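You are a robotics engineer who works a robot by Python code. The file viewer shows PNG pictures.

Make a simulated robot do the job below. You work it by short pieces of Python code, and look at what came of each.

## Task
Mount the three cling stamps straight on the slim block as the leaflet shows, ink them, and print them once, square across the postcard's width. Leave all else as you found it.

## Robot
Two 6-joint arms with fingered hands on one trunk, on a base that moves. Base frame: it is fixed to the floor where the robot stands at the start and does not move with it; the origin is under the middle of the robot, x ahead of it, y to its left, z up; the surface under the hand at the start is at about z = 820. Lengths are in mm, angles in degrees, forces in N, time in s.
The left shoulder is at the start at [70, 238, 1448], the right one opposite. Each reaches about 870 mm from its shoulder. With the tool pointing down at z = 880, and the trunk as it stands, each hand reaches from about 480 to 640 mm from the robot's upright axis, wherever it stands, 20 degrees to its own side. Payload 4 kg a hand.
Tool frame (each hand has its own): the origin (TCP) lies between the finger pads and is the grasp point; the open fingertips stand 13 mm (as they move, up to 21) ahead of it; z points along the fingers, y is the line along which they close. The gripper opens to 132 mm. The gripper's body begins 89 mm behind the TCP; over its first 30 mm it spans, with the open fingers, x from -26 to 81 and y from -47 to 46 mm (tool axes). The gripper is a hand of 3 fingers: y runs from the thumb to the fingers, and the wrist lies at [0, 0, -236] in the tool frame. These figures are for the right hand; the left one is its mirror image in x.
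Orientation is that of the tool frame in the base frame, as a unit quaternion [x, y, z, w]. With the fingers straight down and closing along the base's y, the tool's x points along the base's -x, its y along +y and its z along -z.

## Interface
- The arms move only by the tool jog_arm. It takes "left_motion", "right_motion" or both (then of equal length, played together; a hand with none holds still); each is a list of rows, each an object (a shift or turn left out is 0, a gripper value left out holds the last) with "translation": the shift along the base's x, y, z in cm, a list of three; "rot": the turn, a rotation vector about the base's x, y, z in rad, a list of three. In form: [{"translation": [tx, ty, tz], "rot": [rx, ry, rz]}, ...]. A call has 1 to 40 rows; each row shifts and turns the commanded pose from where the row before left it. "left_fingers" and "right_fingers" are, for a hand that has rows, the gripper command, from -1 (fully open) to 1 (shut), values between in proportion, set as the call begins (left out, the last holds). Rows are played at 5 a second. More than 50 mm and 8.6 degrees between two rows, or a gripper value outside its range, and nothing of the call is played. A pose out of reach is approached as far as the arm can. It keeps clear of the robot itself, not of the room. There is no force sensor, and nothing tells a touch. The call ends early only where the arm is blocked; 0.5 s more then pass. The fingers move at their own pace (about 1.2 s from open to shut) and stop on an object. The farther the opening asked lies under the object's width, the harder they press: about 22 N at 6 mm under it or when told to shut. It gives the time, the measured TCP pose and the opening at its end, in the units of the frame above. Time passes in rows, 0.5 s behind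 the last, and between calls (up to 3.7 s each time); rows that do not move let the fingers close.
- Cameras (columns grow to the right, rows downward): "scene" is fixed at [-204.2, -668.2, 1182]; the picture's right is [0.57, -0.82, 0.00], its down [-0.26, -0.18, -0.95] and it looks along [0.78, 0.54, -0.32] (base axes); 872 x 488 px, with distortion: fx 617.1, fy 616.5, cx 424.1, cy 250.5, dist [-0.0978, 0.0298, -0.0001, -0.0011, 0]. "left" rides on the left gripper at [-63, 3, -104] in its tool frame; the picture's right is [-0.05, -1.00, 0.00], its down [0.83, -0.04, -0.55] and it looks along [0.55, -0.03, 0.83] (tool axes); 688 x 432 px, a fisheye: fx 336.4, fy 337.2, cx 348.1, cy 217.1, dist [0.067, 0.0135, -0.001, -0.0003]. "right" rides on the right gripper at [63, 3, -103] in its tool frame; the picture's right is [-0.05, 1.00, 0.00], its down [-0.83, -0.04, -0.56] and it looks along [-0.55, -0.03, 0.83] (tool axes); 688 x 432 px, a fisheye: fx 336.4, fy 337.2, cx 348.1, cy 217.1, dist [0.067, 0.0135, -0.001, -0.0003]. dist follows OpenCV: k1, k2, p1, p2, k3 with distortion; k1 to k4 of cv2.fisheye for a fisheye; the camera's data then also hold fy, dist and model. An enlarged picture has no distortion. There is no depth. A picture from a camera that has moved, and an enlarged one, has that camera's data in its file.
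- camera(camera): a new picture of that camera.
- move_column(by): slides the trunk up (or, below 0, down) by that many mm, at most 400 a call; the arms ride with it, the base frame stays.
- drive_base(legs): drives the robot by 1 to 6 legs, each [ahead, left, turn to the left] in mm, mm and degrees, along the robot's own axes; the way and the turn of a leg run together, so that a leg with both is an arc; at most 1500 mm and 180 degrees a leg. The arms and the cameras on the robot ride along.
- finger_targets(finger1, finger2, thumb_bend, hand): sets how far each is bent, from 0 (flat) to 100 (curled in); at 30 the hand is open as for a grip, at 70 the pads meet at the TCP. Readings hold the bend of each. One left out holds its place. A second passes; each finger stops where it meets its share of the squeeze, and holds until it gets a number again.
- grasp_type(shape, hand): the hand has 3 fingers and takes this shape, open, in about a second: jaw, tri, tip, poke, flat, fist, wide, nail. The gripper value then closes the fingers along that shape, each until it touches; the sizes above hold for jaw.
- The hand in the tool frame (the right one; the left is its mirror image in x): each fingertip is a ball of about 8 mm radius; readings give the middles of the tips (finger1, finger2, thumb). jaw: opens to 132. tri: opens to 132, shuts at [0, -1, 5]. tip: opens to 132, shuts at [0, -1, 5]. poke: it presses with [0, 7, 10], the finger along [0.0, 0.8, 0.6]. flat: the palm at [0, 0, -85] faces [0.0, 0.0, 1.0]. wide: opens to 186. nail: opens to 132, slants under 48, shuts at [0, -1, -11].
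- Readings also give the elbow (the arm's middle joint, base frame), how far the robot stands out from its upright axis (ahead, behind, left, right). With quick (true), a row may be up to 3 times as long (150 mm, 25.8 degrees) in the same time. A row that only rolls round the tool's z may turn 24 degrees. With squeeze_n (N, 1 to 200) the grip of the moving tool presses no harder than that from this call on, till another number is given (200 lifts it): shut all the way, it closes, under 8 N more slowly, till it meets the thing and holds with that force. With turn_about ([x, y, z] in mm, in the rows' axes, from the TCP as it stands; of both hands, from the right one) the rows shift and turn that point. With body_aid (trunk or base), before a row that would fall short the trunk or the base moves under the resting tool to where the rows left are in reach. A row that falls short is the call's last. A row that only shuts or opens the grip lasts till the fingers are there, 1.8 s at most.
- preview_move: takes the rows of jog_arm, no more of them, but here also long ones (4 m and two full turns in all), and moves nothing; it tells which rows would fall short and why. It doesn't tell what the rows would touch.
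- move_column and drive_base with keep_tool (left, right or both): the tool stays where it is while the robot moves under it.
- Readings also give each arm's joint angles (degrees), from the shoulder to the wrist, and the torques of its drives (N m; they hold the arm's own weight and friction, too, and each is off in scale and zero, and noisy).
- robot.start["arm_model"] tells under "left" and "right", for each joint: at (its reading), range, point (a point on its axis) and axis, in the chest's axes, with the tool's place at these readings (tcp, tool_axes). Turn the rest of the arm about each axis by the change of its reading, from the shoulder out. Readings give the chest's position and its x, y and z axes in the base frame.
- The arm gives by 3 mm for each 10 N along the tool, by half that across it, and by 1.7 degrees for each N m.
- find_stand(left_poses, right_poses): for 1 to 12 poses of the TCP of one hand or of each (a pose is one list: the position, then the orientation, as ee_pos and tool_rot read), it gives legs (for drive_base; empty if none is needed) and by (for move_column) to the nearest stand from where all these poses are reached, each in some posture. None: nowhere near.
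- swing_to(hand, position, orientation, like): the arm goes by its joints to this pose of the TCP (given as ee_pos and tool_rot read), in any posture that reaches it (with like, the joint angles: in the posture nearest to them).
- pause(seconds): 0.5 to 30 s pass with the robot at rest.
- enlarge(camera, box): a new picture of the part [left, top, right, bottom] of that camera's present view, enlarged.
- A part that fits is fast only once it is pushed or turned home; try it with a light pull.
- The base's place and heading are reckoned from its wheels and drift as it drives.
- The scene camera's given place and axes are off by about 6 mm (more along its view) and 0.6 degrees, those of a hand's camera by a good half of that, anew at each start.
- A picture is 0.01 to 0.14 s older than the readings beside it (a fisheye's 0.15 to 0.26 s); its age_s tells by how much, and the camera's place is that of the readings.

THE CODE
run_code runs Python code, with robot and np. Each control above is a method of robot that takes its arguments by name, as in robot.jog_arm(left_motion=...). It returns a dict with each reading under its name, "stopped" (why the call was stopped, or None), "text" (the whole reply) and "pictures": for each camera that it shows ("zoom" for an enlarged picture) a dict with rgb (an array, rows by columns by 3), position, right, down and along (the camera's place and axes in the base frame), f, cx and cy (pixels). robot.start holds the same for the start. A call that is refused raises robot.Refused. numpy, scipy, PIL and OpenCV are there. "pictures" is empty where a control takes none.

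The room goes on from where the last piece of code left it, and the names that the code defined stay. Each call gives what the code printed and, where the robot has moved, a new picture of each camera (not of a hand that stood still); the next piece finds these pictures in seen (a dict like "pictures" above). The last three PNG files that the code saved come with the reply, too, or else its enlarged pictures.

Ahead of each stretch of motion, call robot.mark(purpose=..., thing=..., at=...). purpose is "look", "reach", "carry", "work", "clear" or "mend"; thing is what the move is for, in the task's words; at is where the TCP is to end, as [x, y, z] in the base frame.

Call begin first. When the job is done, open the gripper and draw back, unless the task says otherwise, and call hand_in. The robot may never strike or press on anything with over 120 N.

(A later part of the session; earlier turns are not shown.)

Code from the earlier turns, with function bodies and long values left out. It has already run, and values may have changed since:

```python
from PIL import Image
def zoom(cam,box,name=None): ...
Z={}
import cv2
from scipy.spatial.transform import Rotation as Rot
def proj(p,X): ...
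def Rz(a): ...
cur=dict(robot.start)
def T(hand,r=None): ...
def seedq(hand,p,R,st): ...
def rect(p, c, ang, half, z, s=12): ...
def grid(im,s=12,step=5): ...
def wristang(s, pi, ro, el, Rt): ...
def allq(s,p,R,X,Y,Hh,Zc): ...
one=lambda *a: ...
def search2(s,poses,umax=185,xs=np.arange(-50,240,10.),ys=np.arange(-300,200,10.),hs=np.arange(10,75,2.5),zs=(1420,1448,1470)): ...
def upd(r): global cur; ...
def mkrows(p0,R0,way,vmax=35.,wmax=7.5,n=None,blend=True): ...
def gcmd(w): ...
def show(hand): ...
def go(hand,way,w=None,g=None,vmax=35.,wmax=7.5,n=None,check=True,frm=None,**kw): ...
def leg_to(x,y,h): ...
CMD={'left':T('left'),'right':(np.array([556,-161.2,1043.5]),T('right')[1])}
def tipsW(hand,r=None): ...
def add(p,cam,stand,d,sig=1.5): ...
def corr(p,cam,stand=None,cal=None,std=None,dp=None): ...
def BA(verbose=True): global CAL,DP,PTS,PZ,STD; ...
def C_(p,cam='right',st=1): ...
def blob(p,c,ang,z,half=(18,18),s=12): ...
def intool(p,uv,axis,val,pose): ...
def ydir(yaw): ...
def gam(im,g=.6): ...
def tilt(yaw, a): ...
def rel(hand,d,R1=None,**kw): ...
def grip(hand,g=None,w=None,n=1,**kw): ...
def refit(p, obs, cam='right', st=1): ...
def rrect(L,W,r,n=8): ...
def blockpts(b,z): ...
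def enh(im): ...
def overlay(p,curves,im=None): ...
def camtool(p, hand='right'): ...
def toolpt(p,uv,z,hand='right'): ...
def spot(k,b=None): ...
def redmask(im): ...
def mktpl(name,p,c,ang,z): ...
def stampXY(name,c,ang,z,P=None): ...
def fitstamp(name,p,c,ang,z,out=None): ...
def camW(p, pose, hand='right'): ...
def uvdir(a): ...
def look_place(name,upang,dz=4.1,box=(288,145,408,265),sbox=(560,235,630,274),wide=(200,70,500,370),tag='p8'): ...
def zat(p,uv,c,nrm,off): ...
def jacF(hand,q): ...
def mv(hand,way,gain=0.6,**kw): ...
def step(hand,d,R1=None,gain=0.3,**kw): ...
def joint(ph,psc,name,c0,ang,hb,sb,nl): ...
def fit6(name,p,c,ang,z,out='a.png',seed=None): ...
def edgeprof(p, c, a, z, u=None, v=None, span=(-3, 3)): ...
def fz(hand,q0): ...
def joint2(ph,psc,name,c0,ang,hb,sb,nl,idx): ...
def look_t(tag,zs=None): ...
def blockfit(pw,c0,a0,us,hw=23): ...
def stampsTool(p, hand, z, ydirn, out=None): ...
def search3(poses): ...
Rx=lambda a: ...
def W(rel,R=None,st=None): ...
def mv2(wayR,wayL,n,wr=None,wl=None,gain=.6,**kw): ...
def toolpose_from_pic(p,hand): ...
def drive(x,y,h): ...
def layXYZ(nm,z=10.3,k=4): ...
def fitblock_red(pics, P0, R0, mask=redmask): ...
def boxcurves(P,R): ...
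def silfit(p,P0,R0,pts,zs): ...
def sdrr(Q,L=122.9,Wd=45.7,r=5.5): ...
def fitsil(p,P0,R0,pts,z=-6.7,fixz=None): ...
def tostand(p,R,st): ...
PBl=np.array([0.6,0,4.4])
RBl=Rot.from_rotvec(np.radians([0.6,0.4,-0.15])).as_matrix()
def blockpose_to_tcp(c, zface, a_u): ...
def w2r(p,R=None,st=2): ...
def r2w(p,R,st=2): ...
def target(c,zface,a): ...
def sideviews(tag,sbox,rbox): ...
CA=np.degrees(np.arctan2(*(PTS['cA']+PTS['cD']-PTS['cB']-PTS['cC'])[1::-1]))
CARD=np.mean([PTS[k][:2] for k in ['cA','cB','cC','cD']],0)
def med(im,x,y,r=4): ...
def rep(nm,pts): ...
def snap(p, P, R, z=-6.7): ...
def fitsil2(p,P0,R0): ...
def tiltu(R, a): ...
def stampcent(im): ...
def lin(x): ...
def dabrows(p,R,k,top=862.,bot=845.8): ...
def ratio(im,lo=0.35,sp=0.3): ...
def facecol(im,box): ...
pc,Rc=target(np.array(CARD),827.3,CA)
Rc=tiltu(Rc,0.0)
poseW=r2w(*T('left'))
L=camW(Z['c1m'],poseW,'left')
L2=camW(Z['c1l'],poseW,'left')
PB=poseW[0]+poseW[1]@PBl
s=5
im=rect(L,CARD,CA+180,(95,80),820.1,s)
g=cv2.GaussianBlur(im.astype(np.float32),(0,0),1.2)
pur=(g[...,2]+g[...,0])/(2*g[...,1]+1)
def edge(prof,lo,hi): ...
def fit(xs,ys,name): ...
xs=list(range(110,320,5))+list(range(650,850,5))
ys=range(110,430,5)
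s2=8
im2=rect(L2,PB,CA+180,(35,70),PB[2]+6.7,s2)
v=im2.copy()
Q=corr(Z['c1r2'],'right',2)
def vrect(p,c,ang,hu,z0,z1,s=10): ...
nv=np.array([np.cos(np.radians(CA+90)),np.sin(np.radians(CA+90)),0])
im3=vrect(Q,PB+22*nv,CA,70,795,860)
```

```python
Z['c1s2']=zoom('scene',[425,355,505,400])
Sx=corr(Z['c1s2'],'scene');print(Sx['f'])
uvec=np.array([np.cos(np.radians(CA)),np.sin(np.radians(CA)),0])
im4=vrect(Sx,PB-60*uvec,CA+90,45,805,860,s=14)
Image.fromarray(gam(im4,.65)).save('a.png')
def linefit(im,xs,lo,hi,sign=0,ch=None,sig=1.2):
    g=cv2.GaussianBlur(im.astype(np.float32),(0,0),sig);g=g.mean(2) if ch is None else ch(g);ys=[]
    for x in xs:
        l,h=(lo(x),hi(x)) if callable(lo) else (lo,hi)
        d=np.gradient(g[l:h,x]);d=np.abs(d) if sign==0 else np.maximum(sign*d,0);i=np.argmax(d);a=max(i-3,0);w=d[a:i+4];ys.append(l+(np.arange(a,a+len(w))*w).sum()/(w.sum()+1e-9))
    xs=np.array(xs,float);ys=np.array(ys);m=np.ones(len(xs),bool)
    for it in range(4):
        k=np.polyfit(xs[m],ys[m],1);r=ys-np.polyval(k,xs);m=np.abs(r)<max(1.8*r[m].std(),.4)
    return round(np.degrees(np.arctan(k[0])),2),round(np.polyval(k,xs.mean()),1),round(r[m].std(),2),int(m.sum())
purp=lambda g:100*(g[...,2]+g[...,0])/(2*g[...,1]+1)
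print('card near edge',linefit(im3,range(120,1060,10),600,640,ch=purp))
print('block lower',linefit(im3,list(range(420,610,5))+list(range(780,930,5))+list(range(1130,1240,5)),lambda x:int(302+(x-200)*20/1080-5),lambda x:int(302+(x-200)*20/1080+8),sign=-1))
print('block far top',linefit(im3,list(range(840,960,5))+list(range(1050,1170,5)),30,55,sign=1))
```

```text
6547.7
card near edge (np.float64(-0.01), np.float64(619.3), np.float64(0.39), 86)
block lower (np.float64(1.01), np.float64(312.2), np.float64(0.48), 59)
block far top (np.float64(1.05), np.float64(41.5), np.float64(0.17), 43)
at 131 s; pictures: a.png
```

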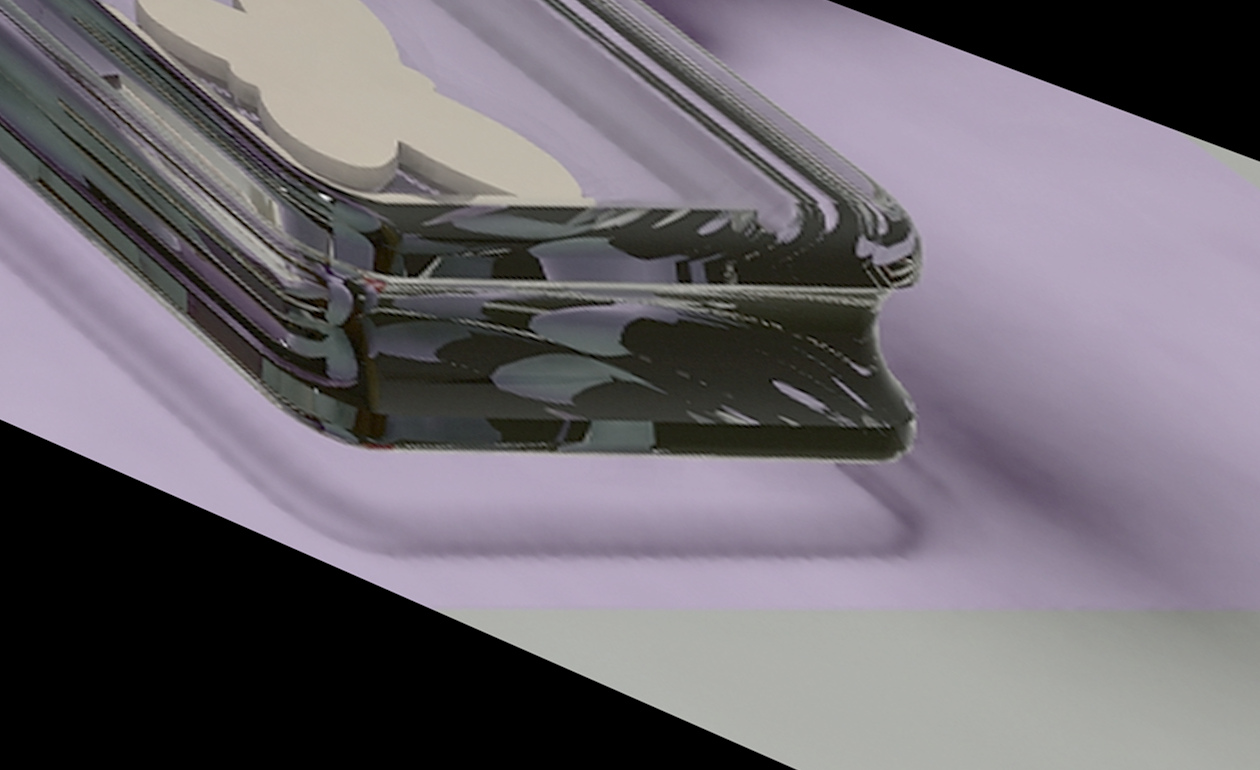

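```python
print('end lower',linefit(im4,range(400,860,8),lambda x:int(448+(x-380)*13/490-10),lambda x:int(448+(x-380)*13/490+10),sign=1))
print('end mid',linefit(im4,range(410,860,8),lambda x:int(281+(x-390)*9/490-9),lambda x:int(281+(x-390)*9/490+3),sign=1))
print('end top',linefit(im4,range(400,740,8),195,222,sign=-1))
print('card',linefit(im4,range(500,1240,8),595,625,ch=purp))
xdir=-nv
dR=Rot.from_rotvec(np.radians(-1.0)*np.cross(uvec,[0,0,1.])).as_matrix()      # lower the tulip end
dR=Rot.from_rotvec(np.radians(1.3)*np.cross(xdir,[0,0,1.])).as_matrix()@dR   # raise the finger side
dR=Rz(0.2)@dR
print((dR@uvec)[2],(dR@xdir)[2])
pC,RC=CMD['left'];pM,RM=T('left')
print('cmd vs meas',pC-pM,np.degrees(Rot.from_matrix(RC@RM.T).as_rotvec()))
```

```text
end lower (np.float64(1.3), np.float64(453.9), np.float64(0.18), 47)
end mid (np.float64(1.25), np.float64(282.6), np.float64(0.21), 45)
end top (np.float64(1.09), np.float64(206.1), np.float64(0.2), 33)
card (np.float64(0.06), np.float64(609.1), np.float64(0.13), 72)
-0.017447914350570068 0.022687333572781358
cmd vs meas [ 0.77 -0.28  0.56] [-0.11  0.05  0.05]
at 131 s; pictures: none, as the robot has not moved
```

```python
dR=Rot.from_rotvec(np.radians(-1.0)*np.cross(uvec,[0,0,1.])).as_matrix()
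dR=Rz(0.2)@Rot.from_rotvec(np.radians(1.2)*np.cross(xdir,[0,0,1.])).as_matrix()@dR
pC,RC=CMD['left']
d=2.2*xdir+0.8*uvec+np.array([0,0,-1.5])
robot.mark(purpose='carry',thing='level the stamp block just above the postcard',at=[float(x) for x in (pC+d).round()])
step('left',d,R1=dR@RC,gain=0,n=3)
def levelcheck(tag):
    global im3,im4
    pW,RW=r2w(*T('left'));PB=pW+RW@PBl;print('block',PB,'read tilt',np.degrees((RW@RBl)[2,:2]))
    Z[tag+'r']=zoom('right',[232,35,292,130]);Z[tag+'s']=zoom('scene',[425,355,505,400])
    im3=vrect(corr(Z[tag+'r'],'right',2),PB+22*nv,CA,70,795,860);im4=vrect(corr(Z[tag+'s'],'scene'),PB-60*uvec,CA+90,45,805,860,s=14)
    Image.fromarray(gam(im3,.75)).save('a.png');Image.fromarray(gam(im4,.65)).save('b.png')
    Z[tag+'l']=zoom('left',[170,0,530,360]);Z[tag+'m']=zoom('left',[110,0,590,330])
    im2=rect(camW(Z[tag+'l'],(pW,RW),'left'),PB,CA+180,(35,70),PB[2]+6.7,8);v=im2.copy()
    cv2.rectangle(v,(int((35-22.85)*8),int((70-61.45)*8)),(int((35+22.85)*8),int((70+61.45)*8)),(0,255,0),1)
    Image.fromarray(gam(v,.8)).save('c.png')
levelcheck('c2')
```

```text
left pos [ 301.1 -316.7  839.7] yaw -101.27 z axis [0.0259, -0.0253, -0.9993] w 38.1 tips [[-12.0, 25.9, 4.5], [11.7, 26.4, 4.0], [0.3, -25.5, 2.9]] q [-19.1, 2.8, 0.0, 103.9, 2.0, -82.6, 52.6] chest [-66.4, -150.0, 1447.2] t 132.4
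 err [ 1.01 -0.24 -0.86] [0.11 0.07 0.24]
block [ 298.99 -318.27  835.29] read tilt [-0.73  1.14]
at 132 s; pictures: scene, left, a.png, b.png, c.png
```

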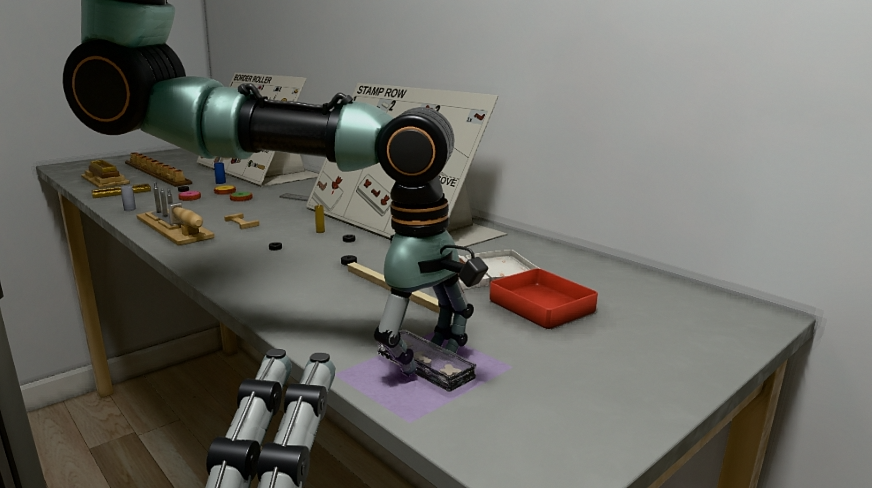

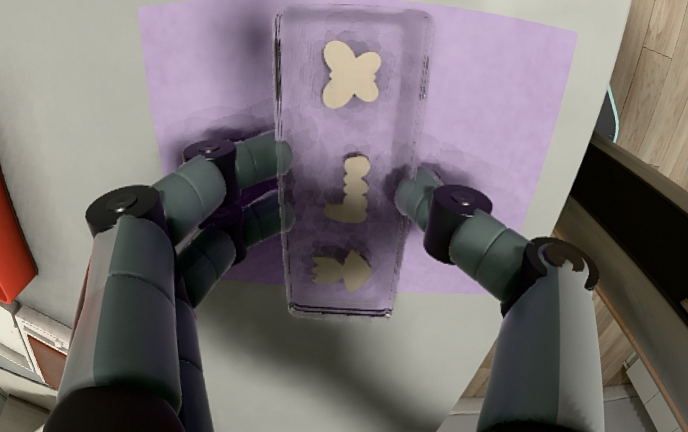

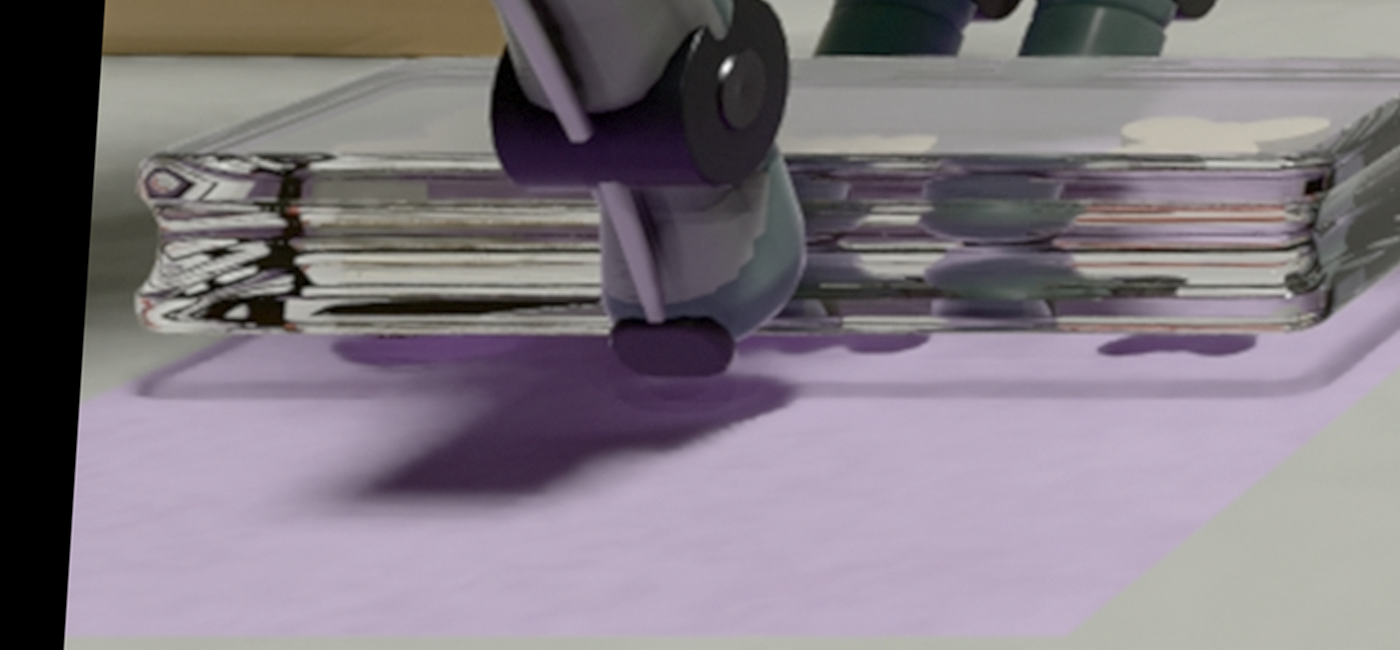

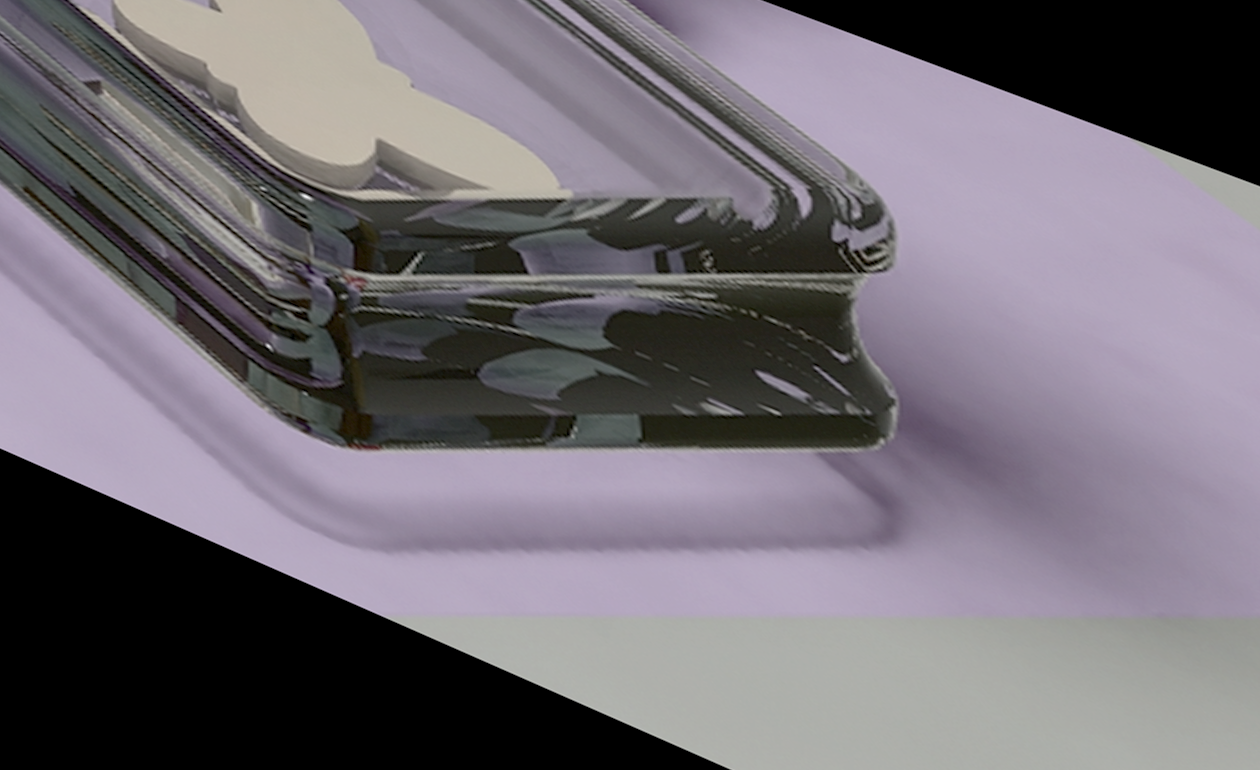

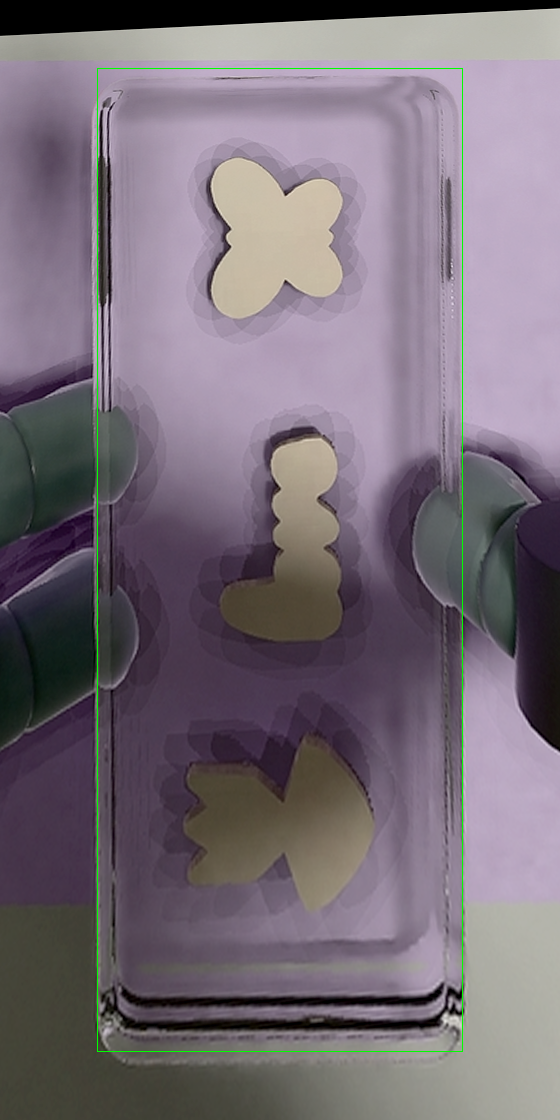

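```python
print('card near edge',linefit(im3,range(100,1040,10),615,648,ch=purp))
print('block lower',linefit(im3,list(range(360,600,5))+list(range(770,920,5))+list(range(1120,1240,5)),327,342,sign=-1))
print('block far top',linefit(im3,list(range(830,950,5))+list(range(1030,1160,5)),45,70,sign=1))
print('end lower',linefit(im4,range(390,850,8),438,460,sign=1))
print('end mid',linefit(im4,range(400,840,8),266,278,sign=1))
print('card',linefit(im4,range(450,1240,8),600,630,ch=purp))
poseW=r2w(*T('left'));s=5
im=rect(camW(Z['c2m'],poseW,'left'),CARD,CA+180,(95,80),820.1,s)
g=cv2.GaussianBlur(im.astype(np.float32),(0,0),1.2);pur=(g[...,2]+g[...,0])/(2*g[...,1]+1)
xs=list(range(110,300,5))+list(range(650,850,5));fit(xs,[edge(pur[:,x],50,120) for x in xs],'top')
ys=range(110,330,5);fit(ys,[edge(pur[y],40,120) for y in ys],'left')
ys=range(110,430,5);fit(ys,[edge(pur[y],840,915) for y in ys],'right')
Image.fromarray(gam(im,.8)).save('a.png')
```

```text
card near edge (np.float64(-0.0), np.float64(636.0), np.float64(0.07), 66)
block lower (np.float64(0.02), np.float64(333.6), np.float64(0.36), 68)
block far top (np.float64(0.03), np.float64(56.0), np.float64(0.13), 47)
end lower (np.float64(-0.17), np.float64(448.2), np.float64(0.2), 49)
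end mid (np.float64(-0.29), np.float64(274.1), np.float64(0.27), 49)
card (np.float64(0.09), np.float64(616.3), np.float64(0.2), 86)
top slope deg -0.11 at mid 16.78 rms 0.17
left slope deg 0.17 at mid 11.77 rms 0.11
right slope deg -0.01 at mid 174.01 rms 0.08
at 132 s; pictures: a.png
```

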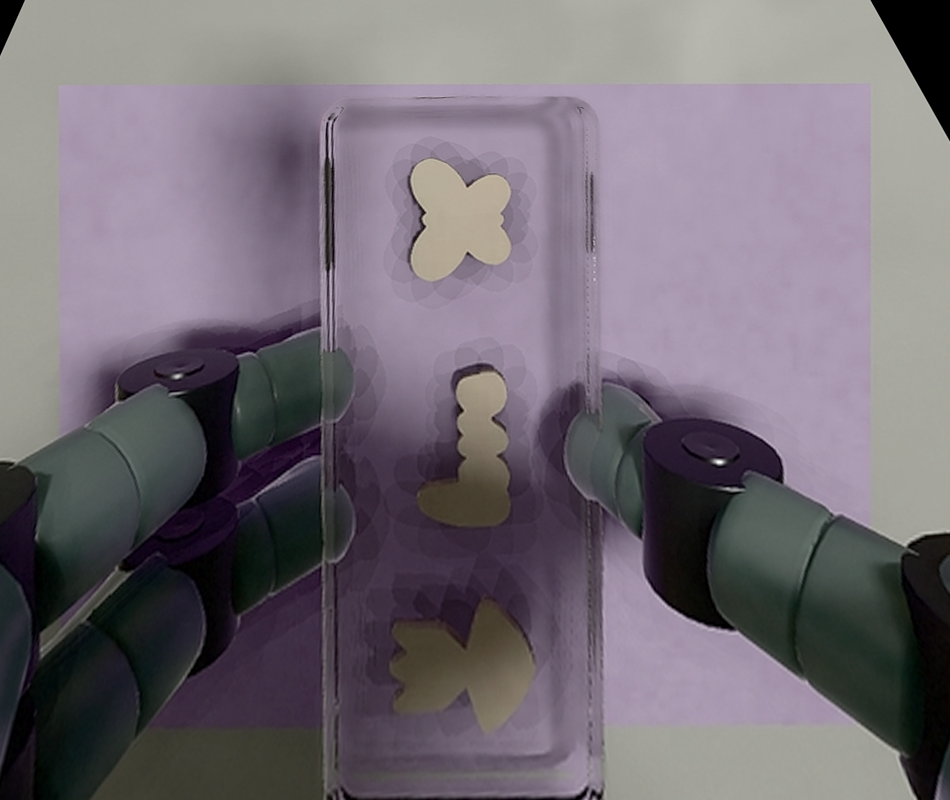

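```python
robot.mark(purpose='work',thing='print the three stamps once on the postcard',at=[300,-317,836])
q0=np.array(cur['left_joint torques'])
step('left',[0,0,-10],n=7,gain=0)
print('fz',fz('left',q0),np.array(cur['left_joint torques'])-q0)
levelcheck('c3')
```

```text
left pos [ 300.6 -315.3  836.3] yaw -101.42 z axis [0.0309, -0.0315, -0.999] w 38.3 tips [[-12.0, 25.9, 4.5], [11.7, 26.4, 4.0], [0.3, -25.5, 2.9]] q [-18.9, 2.8, 0.0, 102.7, 1.9, -81.4, 52.6] chest [-67.5, -149.4, 1448.4] t 134.0
 err [0.51 1.16 5.74] [-0.25 -0.22  0.08]
fz 12.483586199518182 [-2.72 -0.45 -0.02 -4.27  0.19  0.26  0.  ]
block [ 298.53 -316.9   831.89] read tilt [-1.02  1.49]
at 134 s; pictures: scene, left, a.png, b.png, c.png
```

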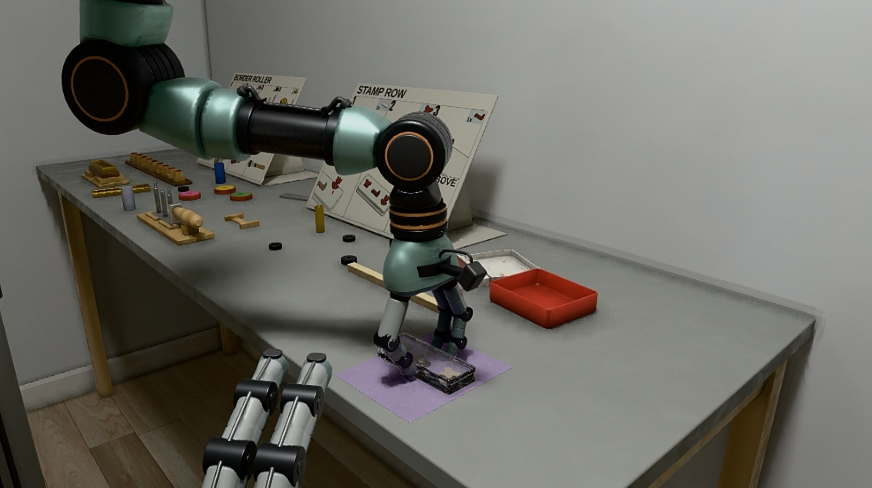

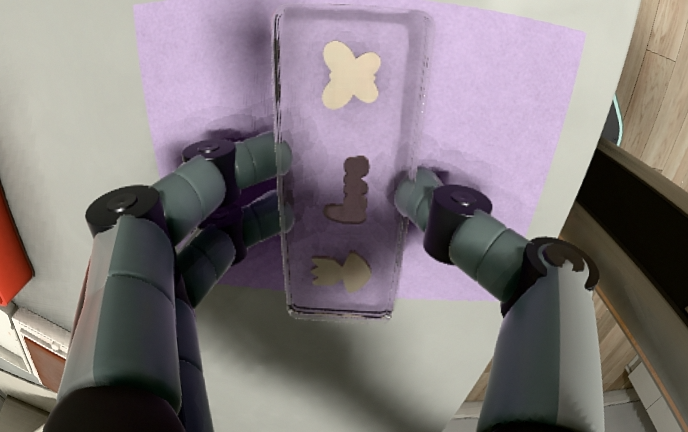

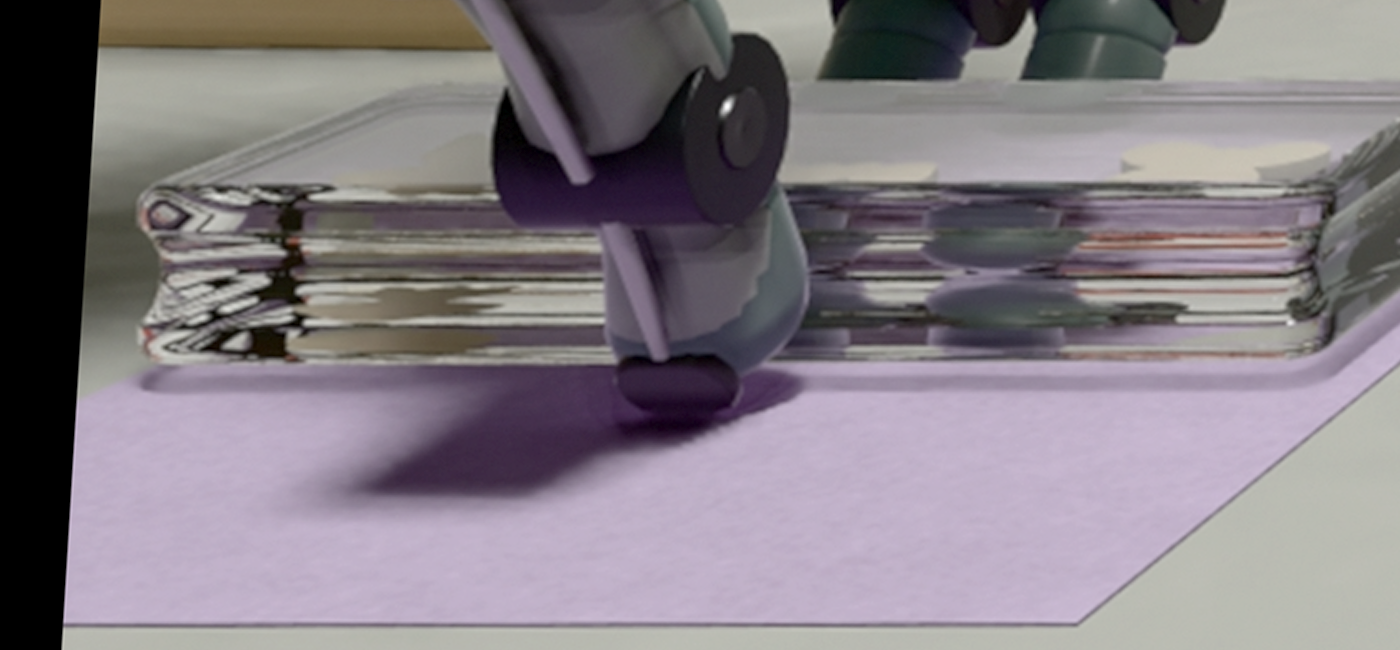

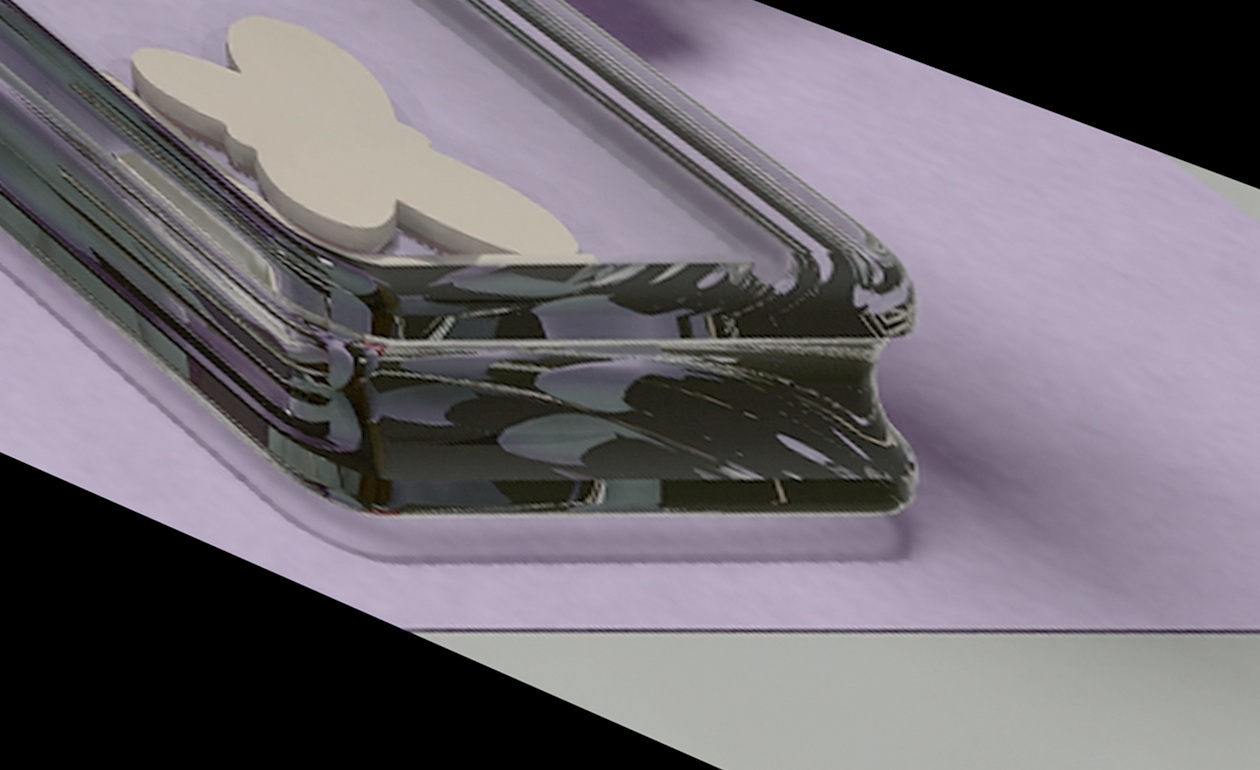

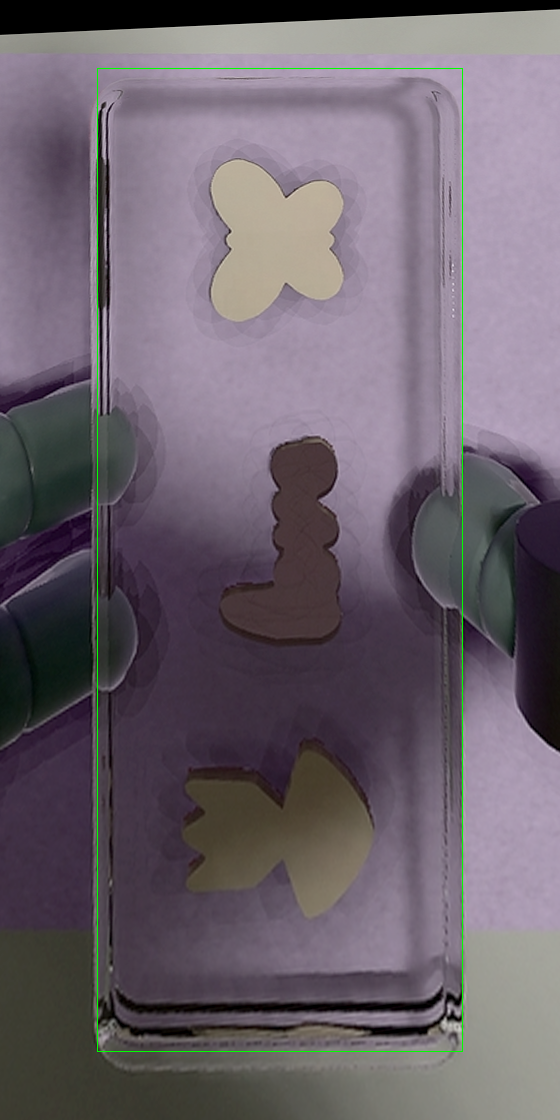

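```python
print('card near edge',linefit(im3,range(100,1040,10),612,627,sign=-1))
print('block lower',linefit(im3,list(range(300,600,5))+list(range(790,920,5))+list(range(1100,1260,5)),352,372,sign=1))
print('block far top',linefit(im3,list(range(830,950,5))+list(range(1030,1160,5)),68,92,sign=1))
print('top near',linefit(im3,list(range(340,490,5))+list(range(800,930,5))+list(range(1120,1250,5)),175,192,sign=-1))
print('end lower',linefit(im4,range(400,860,8),503,523,sign=1))
print('end mid',linefit(im4,range(420,860,8),331,343,sign=1))
print('card',linefit(im4,range(450,1240,8),615,631,sign=-1))
z=zoom('right',[248,50,278,120]);print(z['f'])
im5=vrect(corr(z,'right',2),np.array([298.53,-316.9])+22*nv[:2],CA,70,815,845,s=10)
Image.fromarray(gam(cv2.resize(im5,None,fx=1,fy=3,interpolation=cv2.INTER_CUBIC),.7)).save('a.png')
zl=zoom('left',[280,20,420,160]);zl2=zoom('left',[280,170,420,310])
Image.fromarray(np.hstack([gam(zl['rgb'],.8),gam(zl2['rgb'],.6)])).save('b.png')
zs=zoom('scene',[385,330,485,395]);Image.fromarray(gam(zs['rgb'],.65)).save('c.png')
```

```text
card near edge (np.float64(-0.05), np.float64(621.9), np.float64(0.23), 85)
block lower (np.float64(0.17), np.float64(358.5), np.float64(2.35), 109)
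block far top (np.float64(-0.17), np.float64(79.8), np.float64(0.27), 47)
top near (np.float64(-0.14), np.float64(182.8), np.float64(0.55), 63)
end lower (np.float64(-0.24), np.float64(512.8), np.float64(0.18), 49)
end mid (np.float64(-0.39), np.float64(339.0), np.float64(0.24), 44)
card (np.float64(0.06), np.float64(628.3), np.float64(0.08), 99)
2566.5
at 134 s; pictures: a.png, b.png, c.png
```

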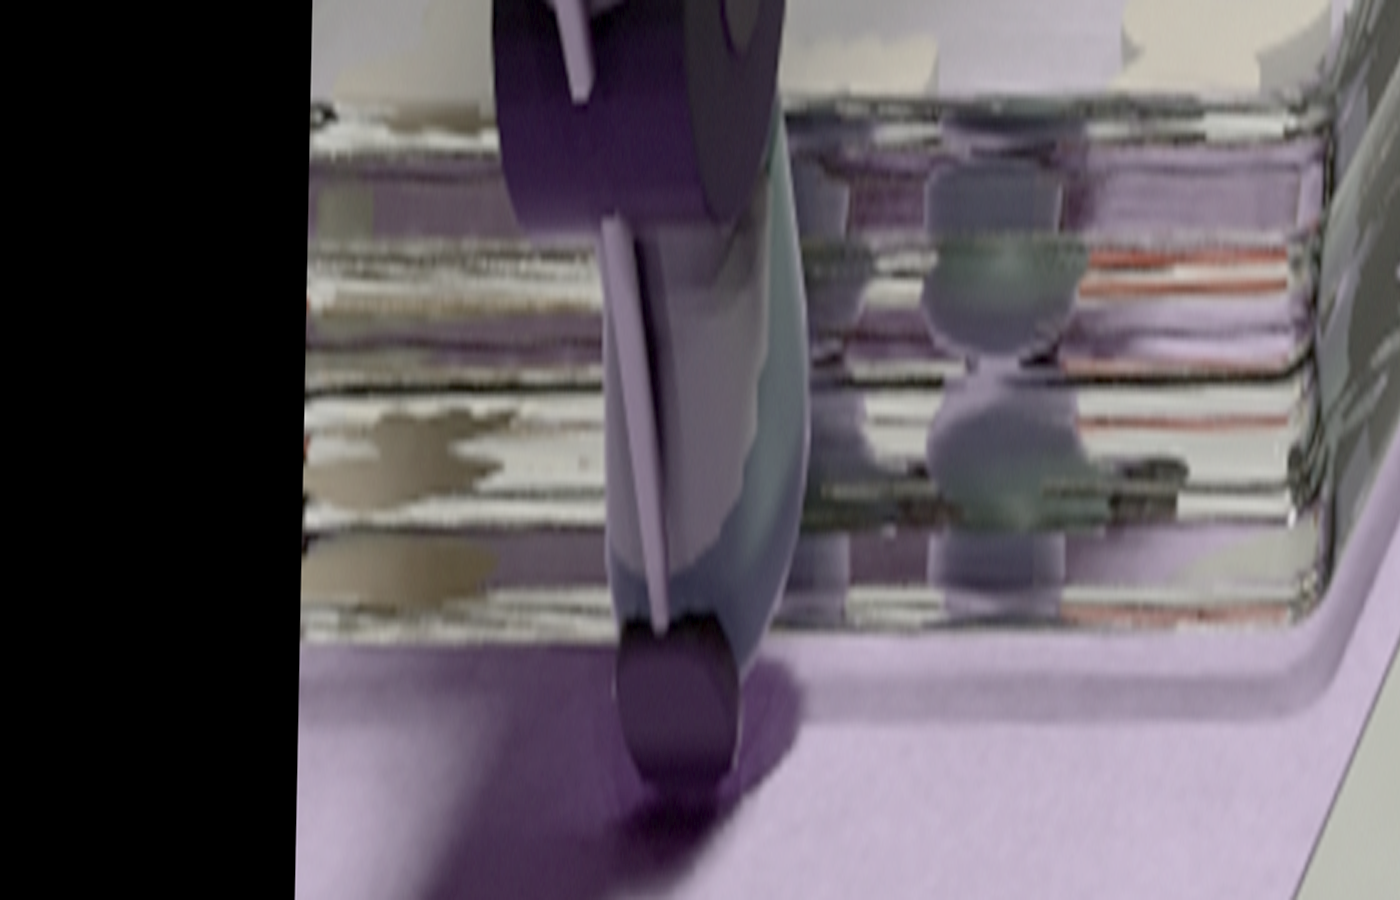

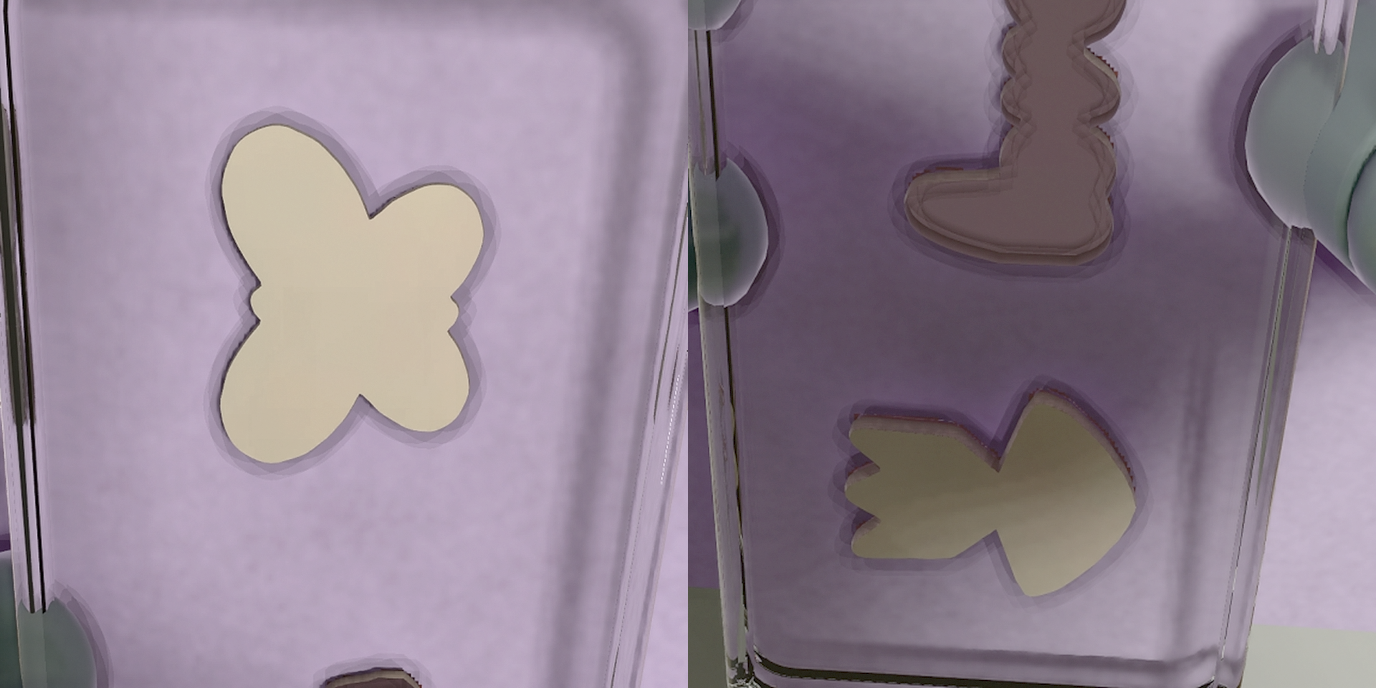

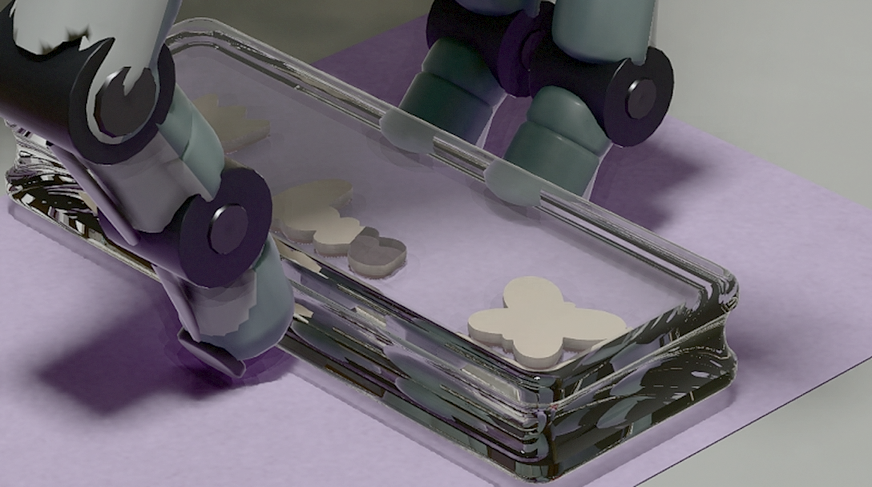

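```python
dR=Rot.from_rotvec(np.radians(0.38)*np.cross(uvec,[0,0,1.])).as_matrix()
dR=Rot.from_rotvec(np.radians(-0.3)*np.cross(xdir,[0,0,1.])).as_matrix()@dR
pC,RC=CMD['left'];arm=np.array([0,0,15.5])
step('left',dR@arm-arm+[0,0,-5],R1=dR@RC,gain=0,n=5)
print('fz',fz('left',q0),np.array(cur['left_joint torques'])-q0)
levelcheck('c4')
print('card near edge',linefit(im3,range(100,1040,10),605,640,sign=-1))
print('block far top',linefit(im3,list(range(830,950,5))+list(range(1030,1160,5)),65,100,sign=1))
print('top near',linefit(im3,list(range(340,490,5))+list(range(800,930,5))+list(range(1120,1250,5)),172,196,sign=-1))
print('end lower',linefit(im4,range(400,860,8),495,540,sign=1))
print('card',linefit(im4,range(450,1240,8),600,650,sign=-1))
```

```text
left pos [ 300.7 -316.4  835.9] yaw -101.42 z axis [0.0297, -0.03, -0.9991] w 38.5 tips [[-12.0, 25.9, 4.5], [11.7, 26.4, 4.0], [0.3, -25.5, 2.9]] q [-18.7, 2.9, 0.0, 102.3, 2.0, -81.4, 52.6] chest [-70.4, -148.1, 1448.2] t 135.2
 err [ 0.56  0.17 10.34] [-0.59 -0.36  0.08]
fz 21.43439901241451 [-3.72 -1.58 -0.08 -8.01  0.19  0.72 -0.05]
block [ 298.61 -317.99  831.49] read tilt [-0.95  1.4 ]
card near edge (np.float64(-0.02), np.float64(617.7), np.float64(0.2), 82)
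block far top (np.float64(-0.12), np.float64(77.3), np.float64(0.29), 44)
top near (np.float64(0.09), np.float64(186.8), np.float64(4.86), 82)
end lower (np.float64(-0.22), np.float64(499.5), np.float64(0.28), 46)
card (np.float64(0.08), np.float64(614.7), np.float64(0.08), 97)
at 135 s; pictures: scene, a.png, b.png, c.png
```

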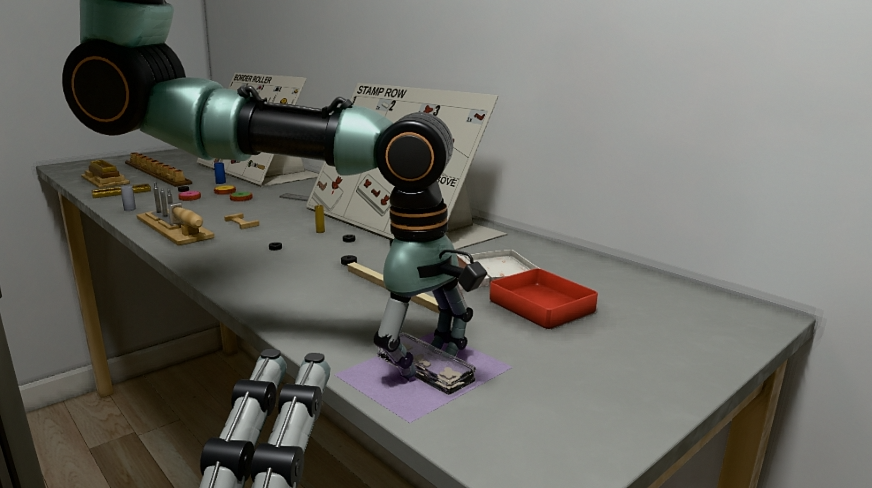

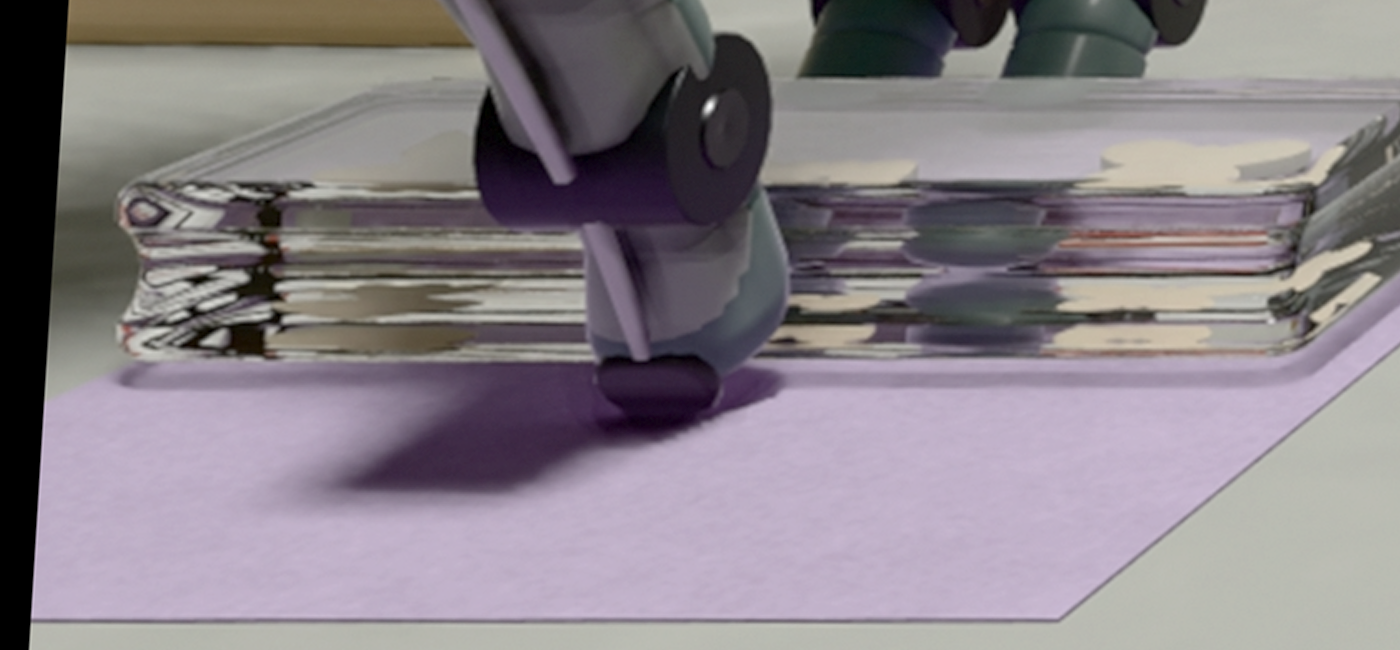

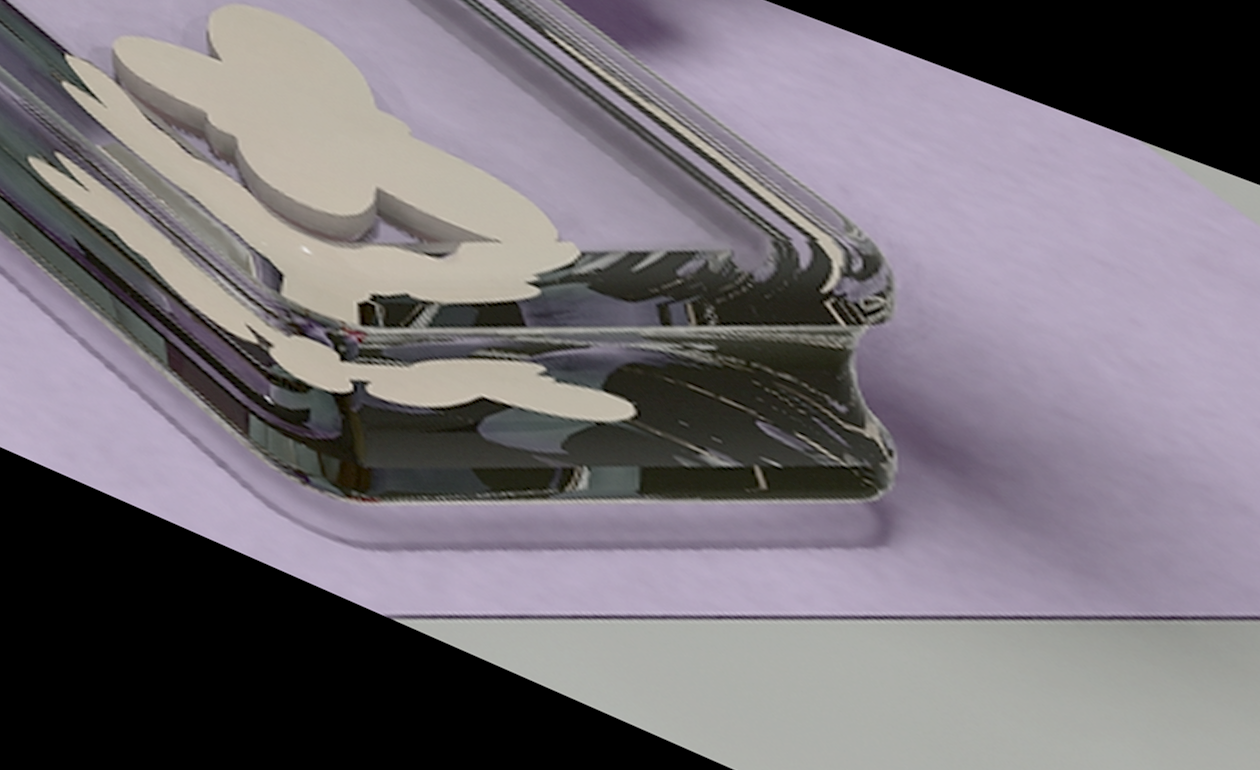

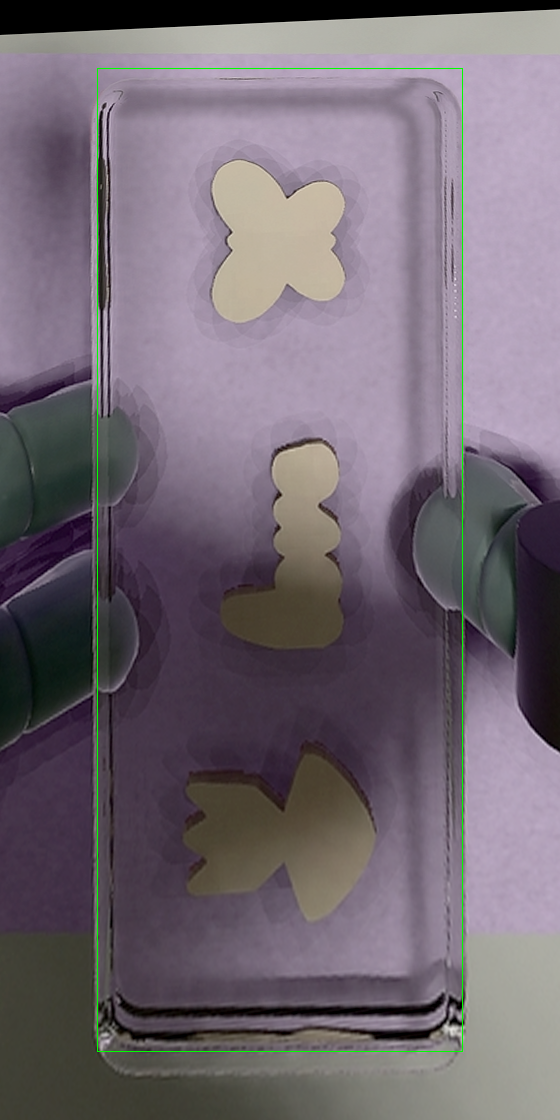

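```python
robot.mark(purpose='clear',thing='lift the stamp block straight off the postcard',at=[300,-316,930])
p1,R1=CMD['left'];p2,R2=pC,RC
rows=[{'translation':[0,0,0]}]*2+mkrows(p1,R1,[(p2,R2)],n=2)+mkrows(p2,R2,[(p2+[0,0,14],R2)],n=3)+mkrows(p2+[0,0,14],R2,[(p2+[0,0,100],R2)],n=4)
print(robot.preview_move(left_motion=rows)['text'][:22])
r=upd(robot.jog_arm(left_motion=rows));show('left');CMD['left']=(p2+[0,0,100],R2)
Z['pr_s']=zoom('scene',[335,320,515,421]);Image.fromarray(gam(Z['pr_s']['rgb'],.8)).save('a.png')
im=rect(corr(zoom('scene',[380,345,475,405]),'scene'),CARD,CA-90,(70,35),820.2,9);Image.fromarray(gam(im,.8)).save('b.png')
Z['pr_l']=zoom('left',[200,0,500,300]);Image.fromarray(gam(Z['pr_l']['rgb'],.8)).save('c.png')
```

```text
every row is in reach

left pos [ 299.9 -316.   931.2] yaw -101.42 z axis [0.0284, -0.0284, -0.9992] w 38.1 tips [[-12.0, 25.9, 4.5], [11.7, 26.4, 4.0], [0.3, -25.5, 2.9]] q [-20.0, 4.1, 0.0, 120.9, 3.0, -98.6, 53.9] chest [-66.6, -150.2, 1447.6] t 137.8
at 138 s; pictures: scene, left, a.png, b.png, c.png
```

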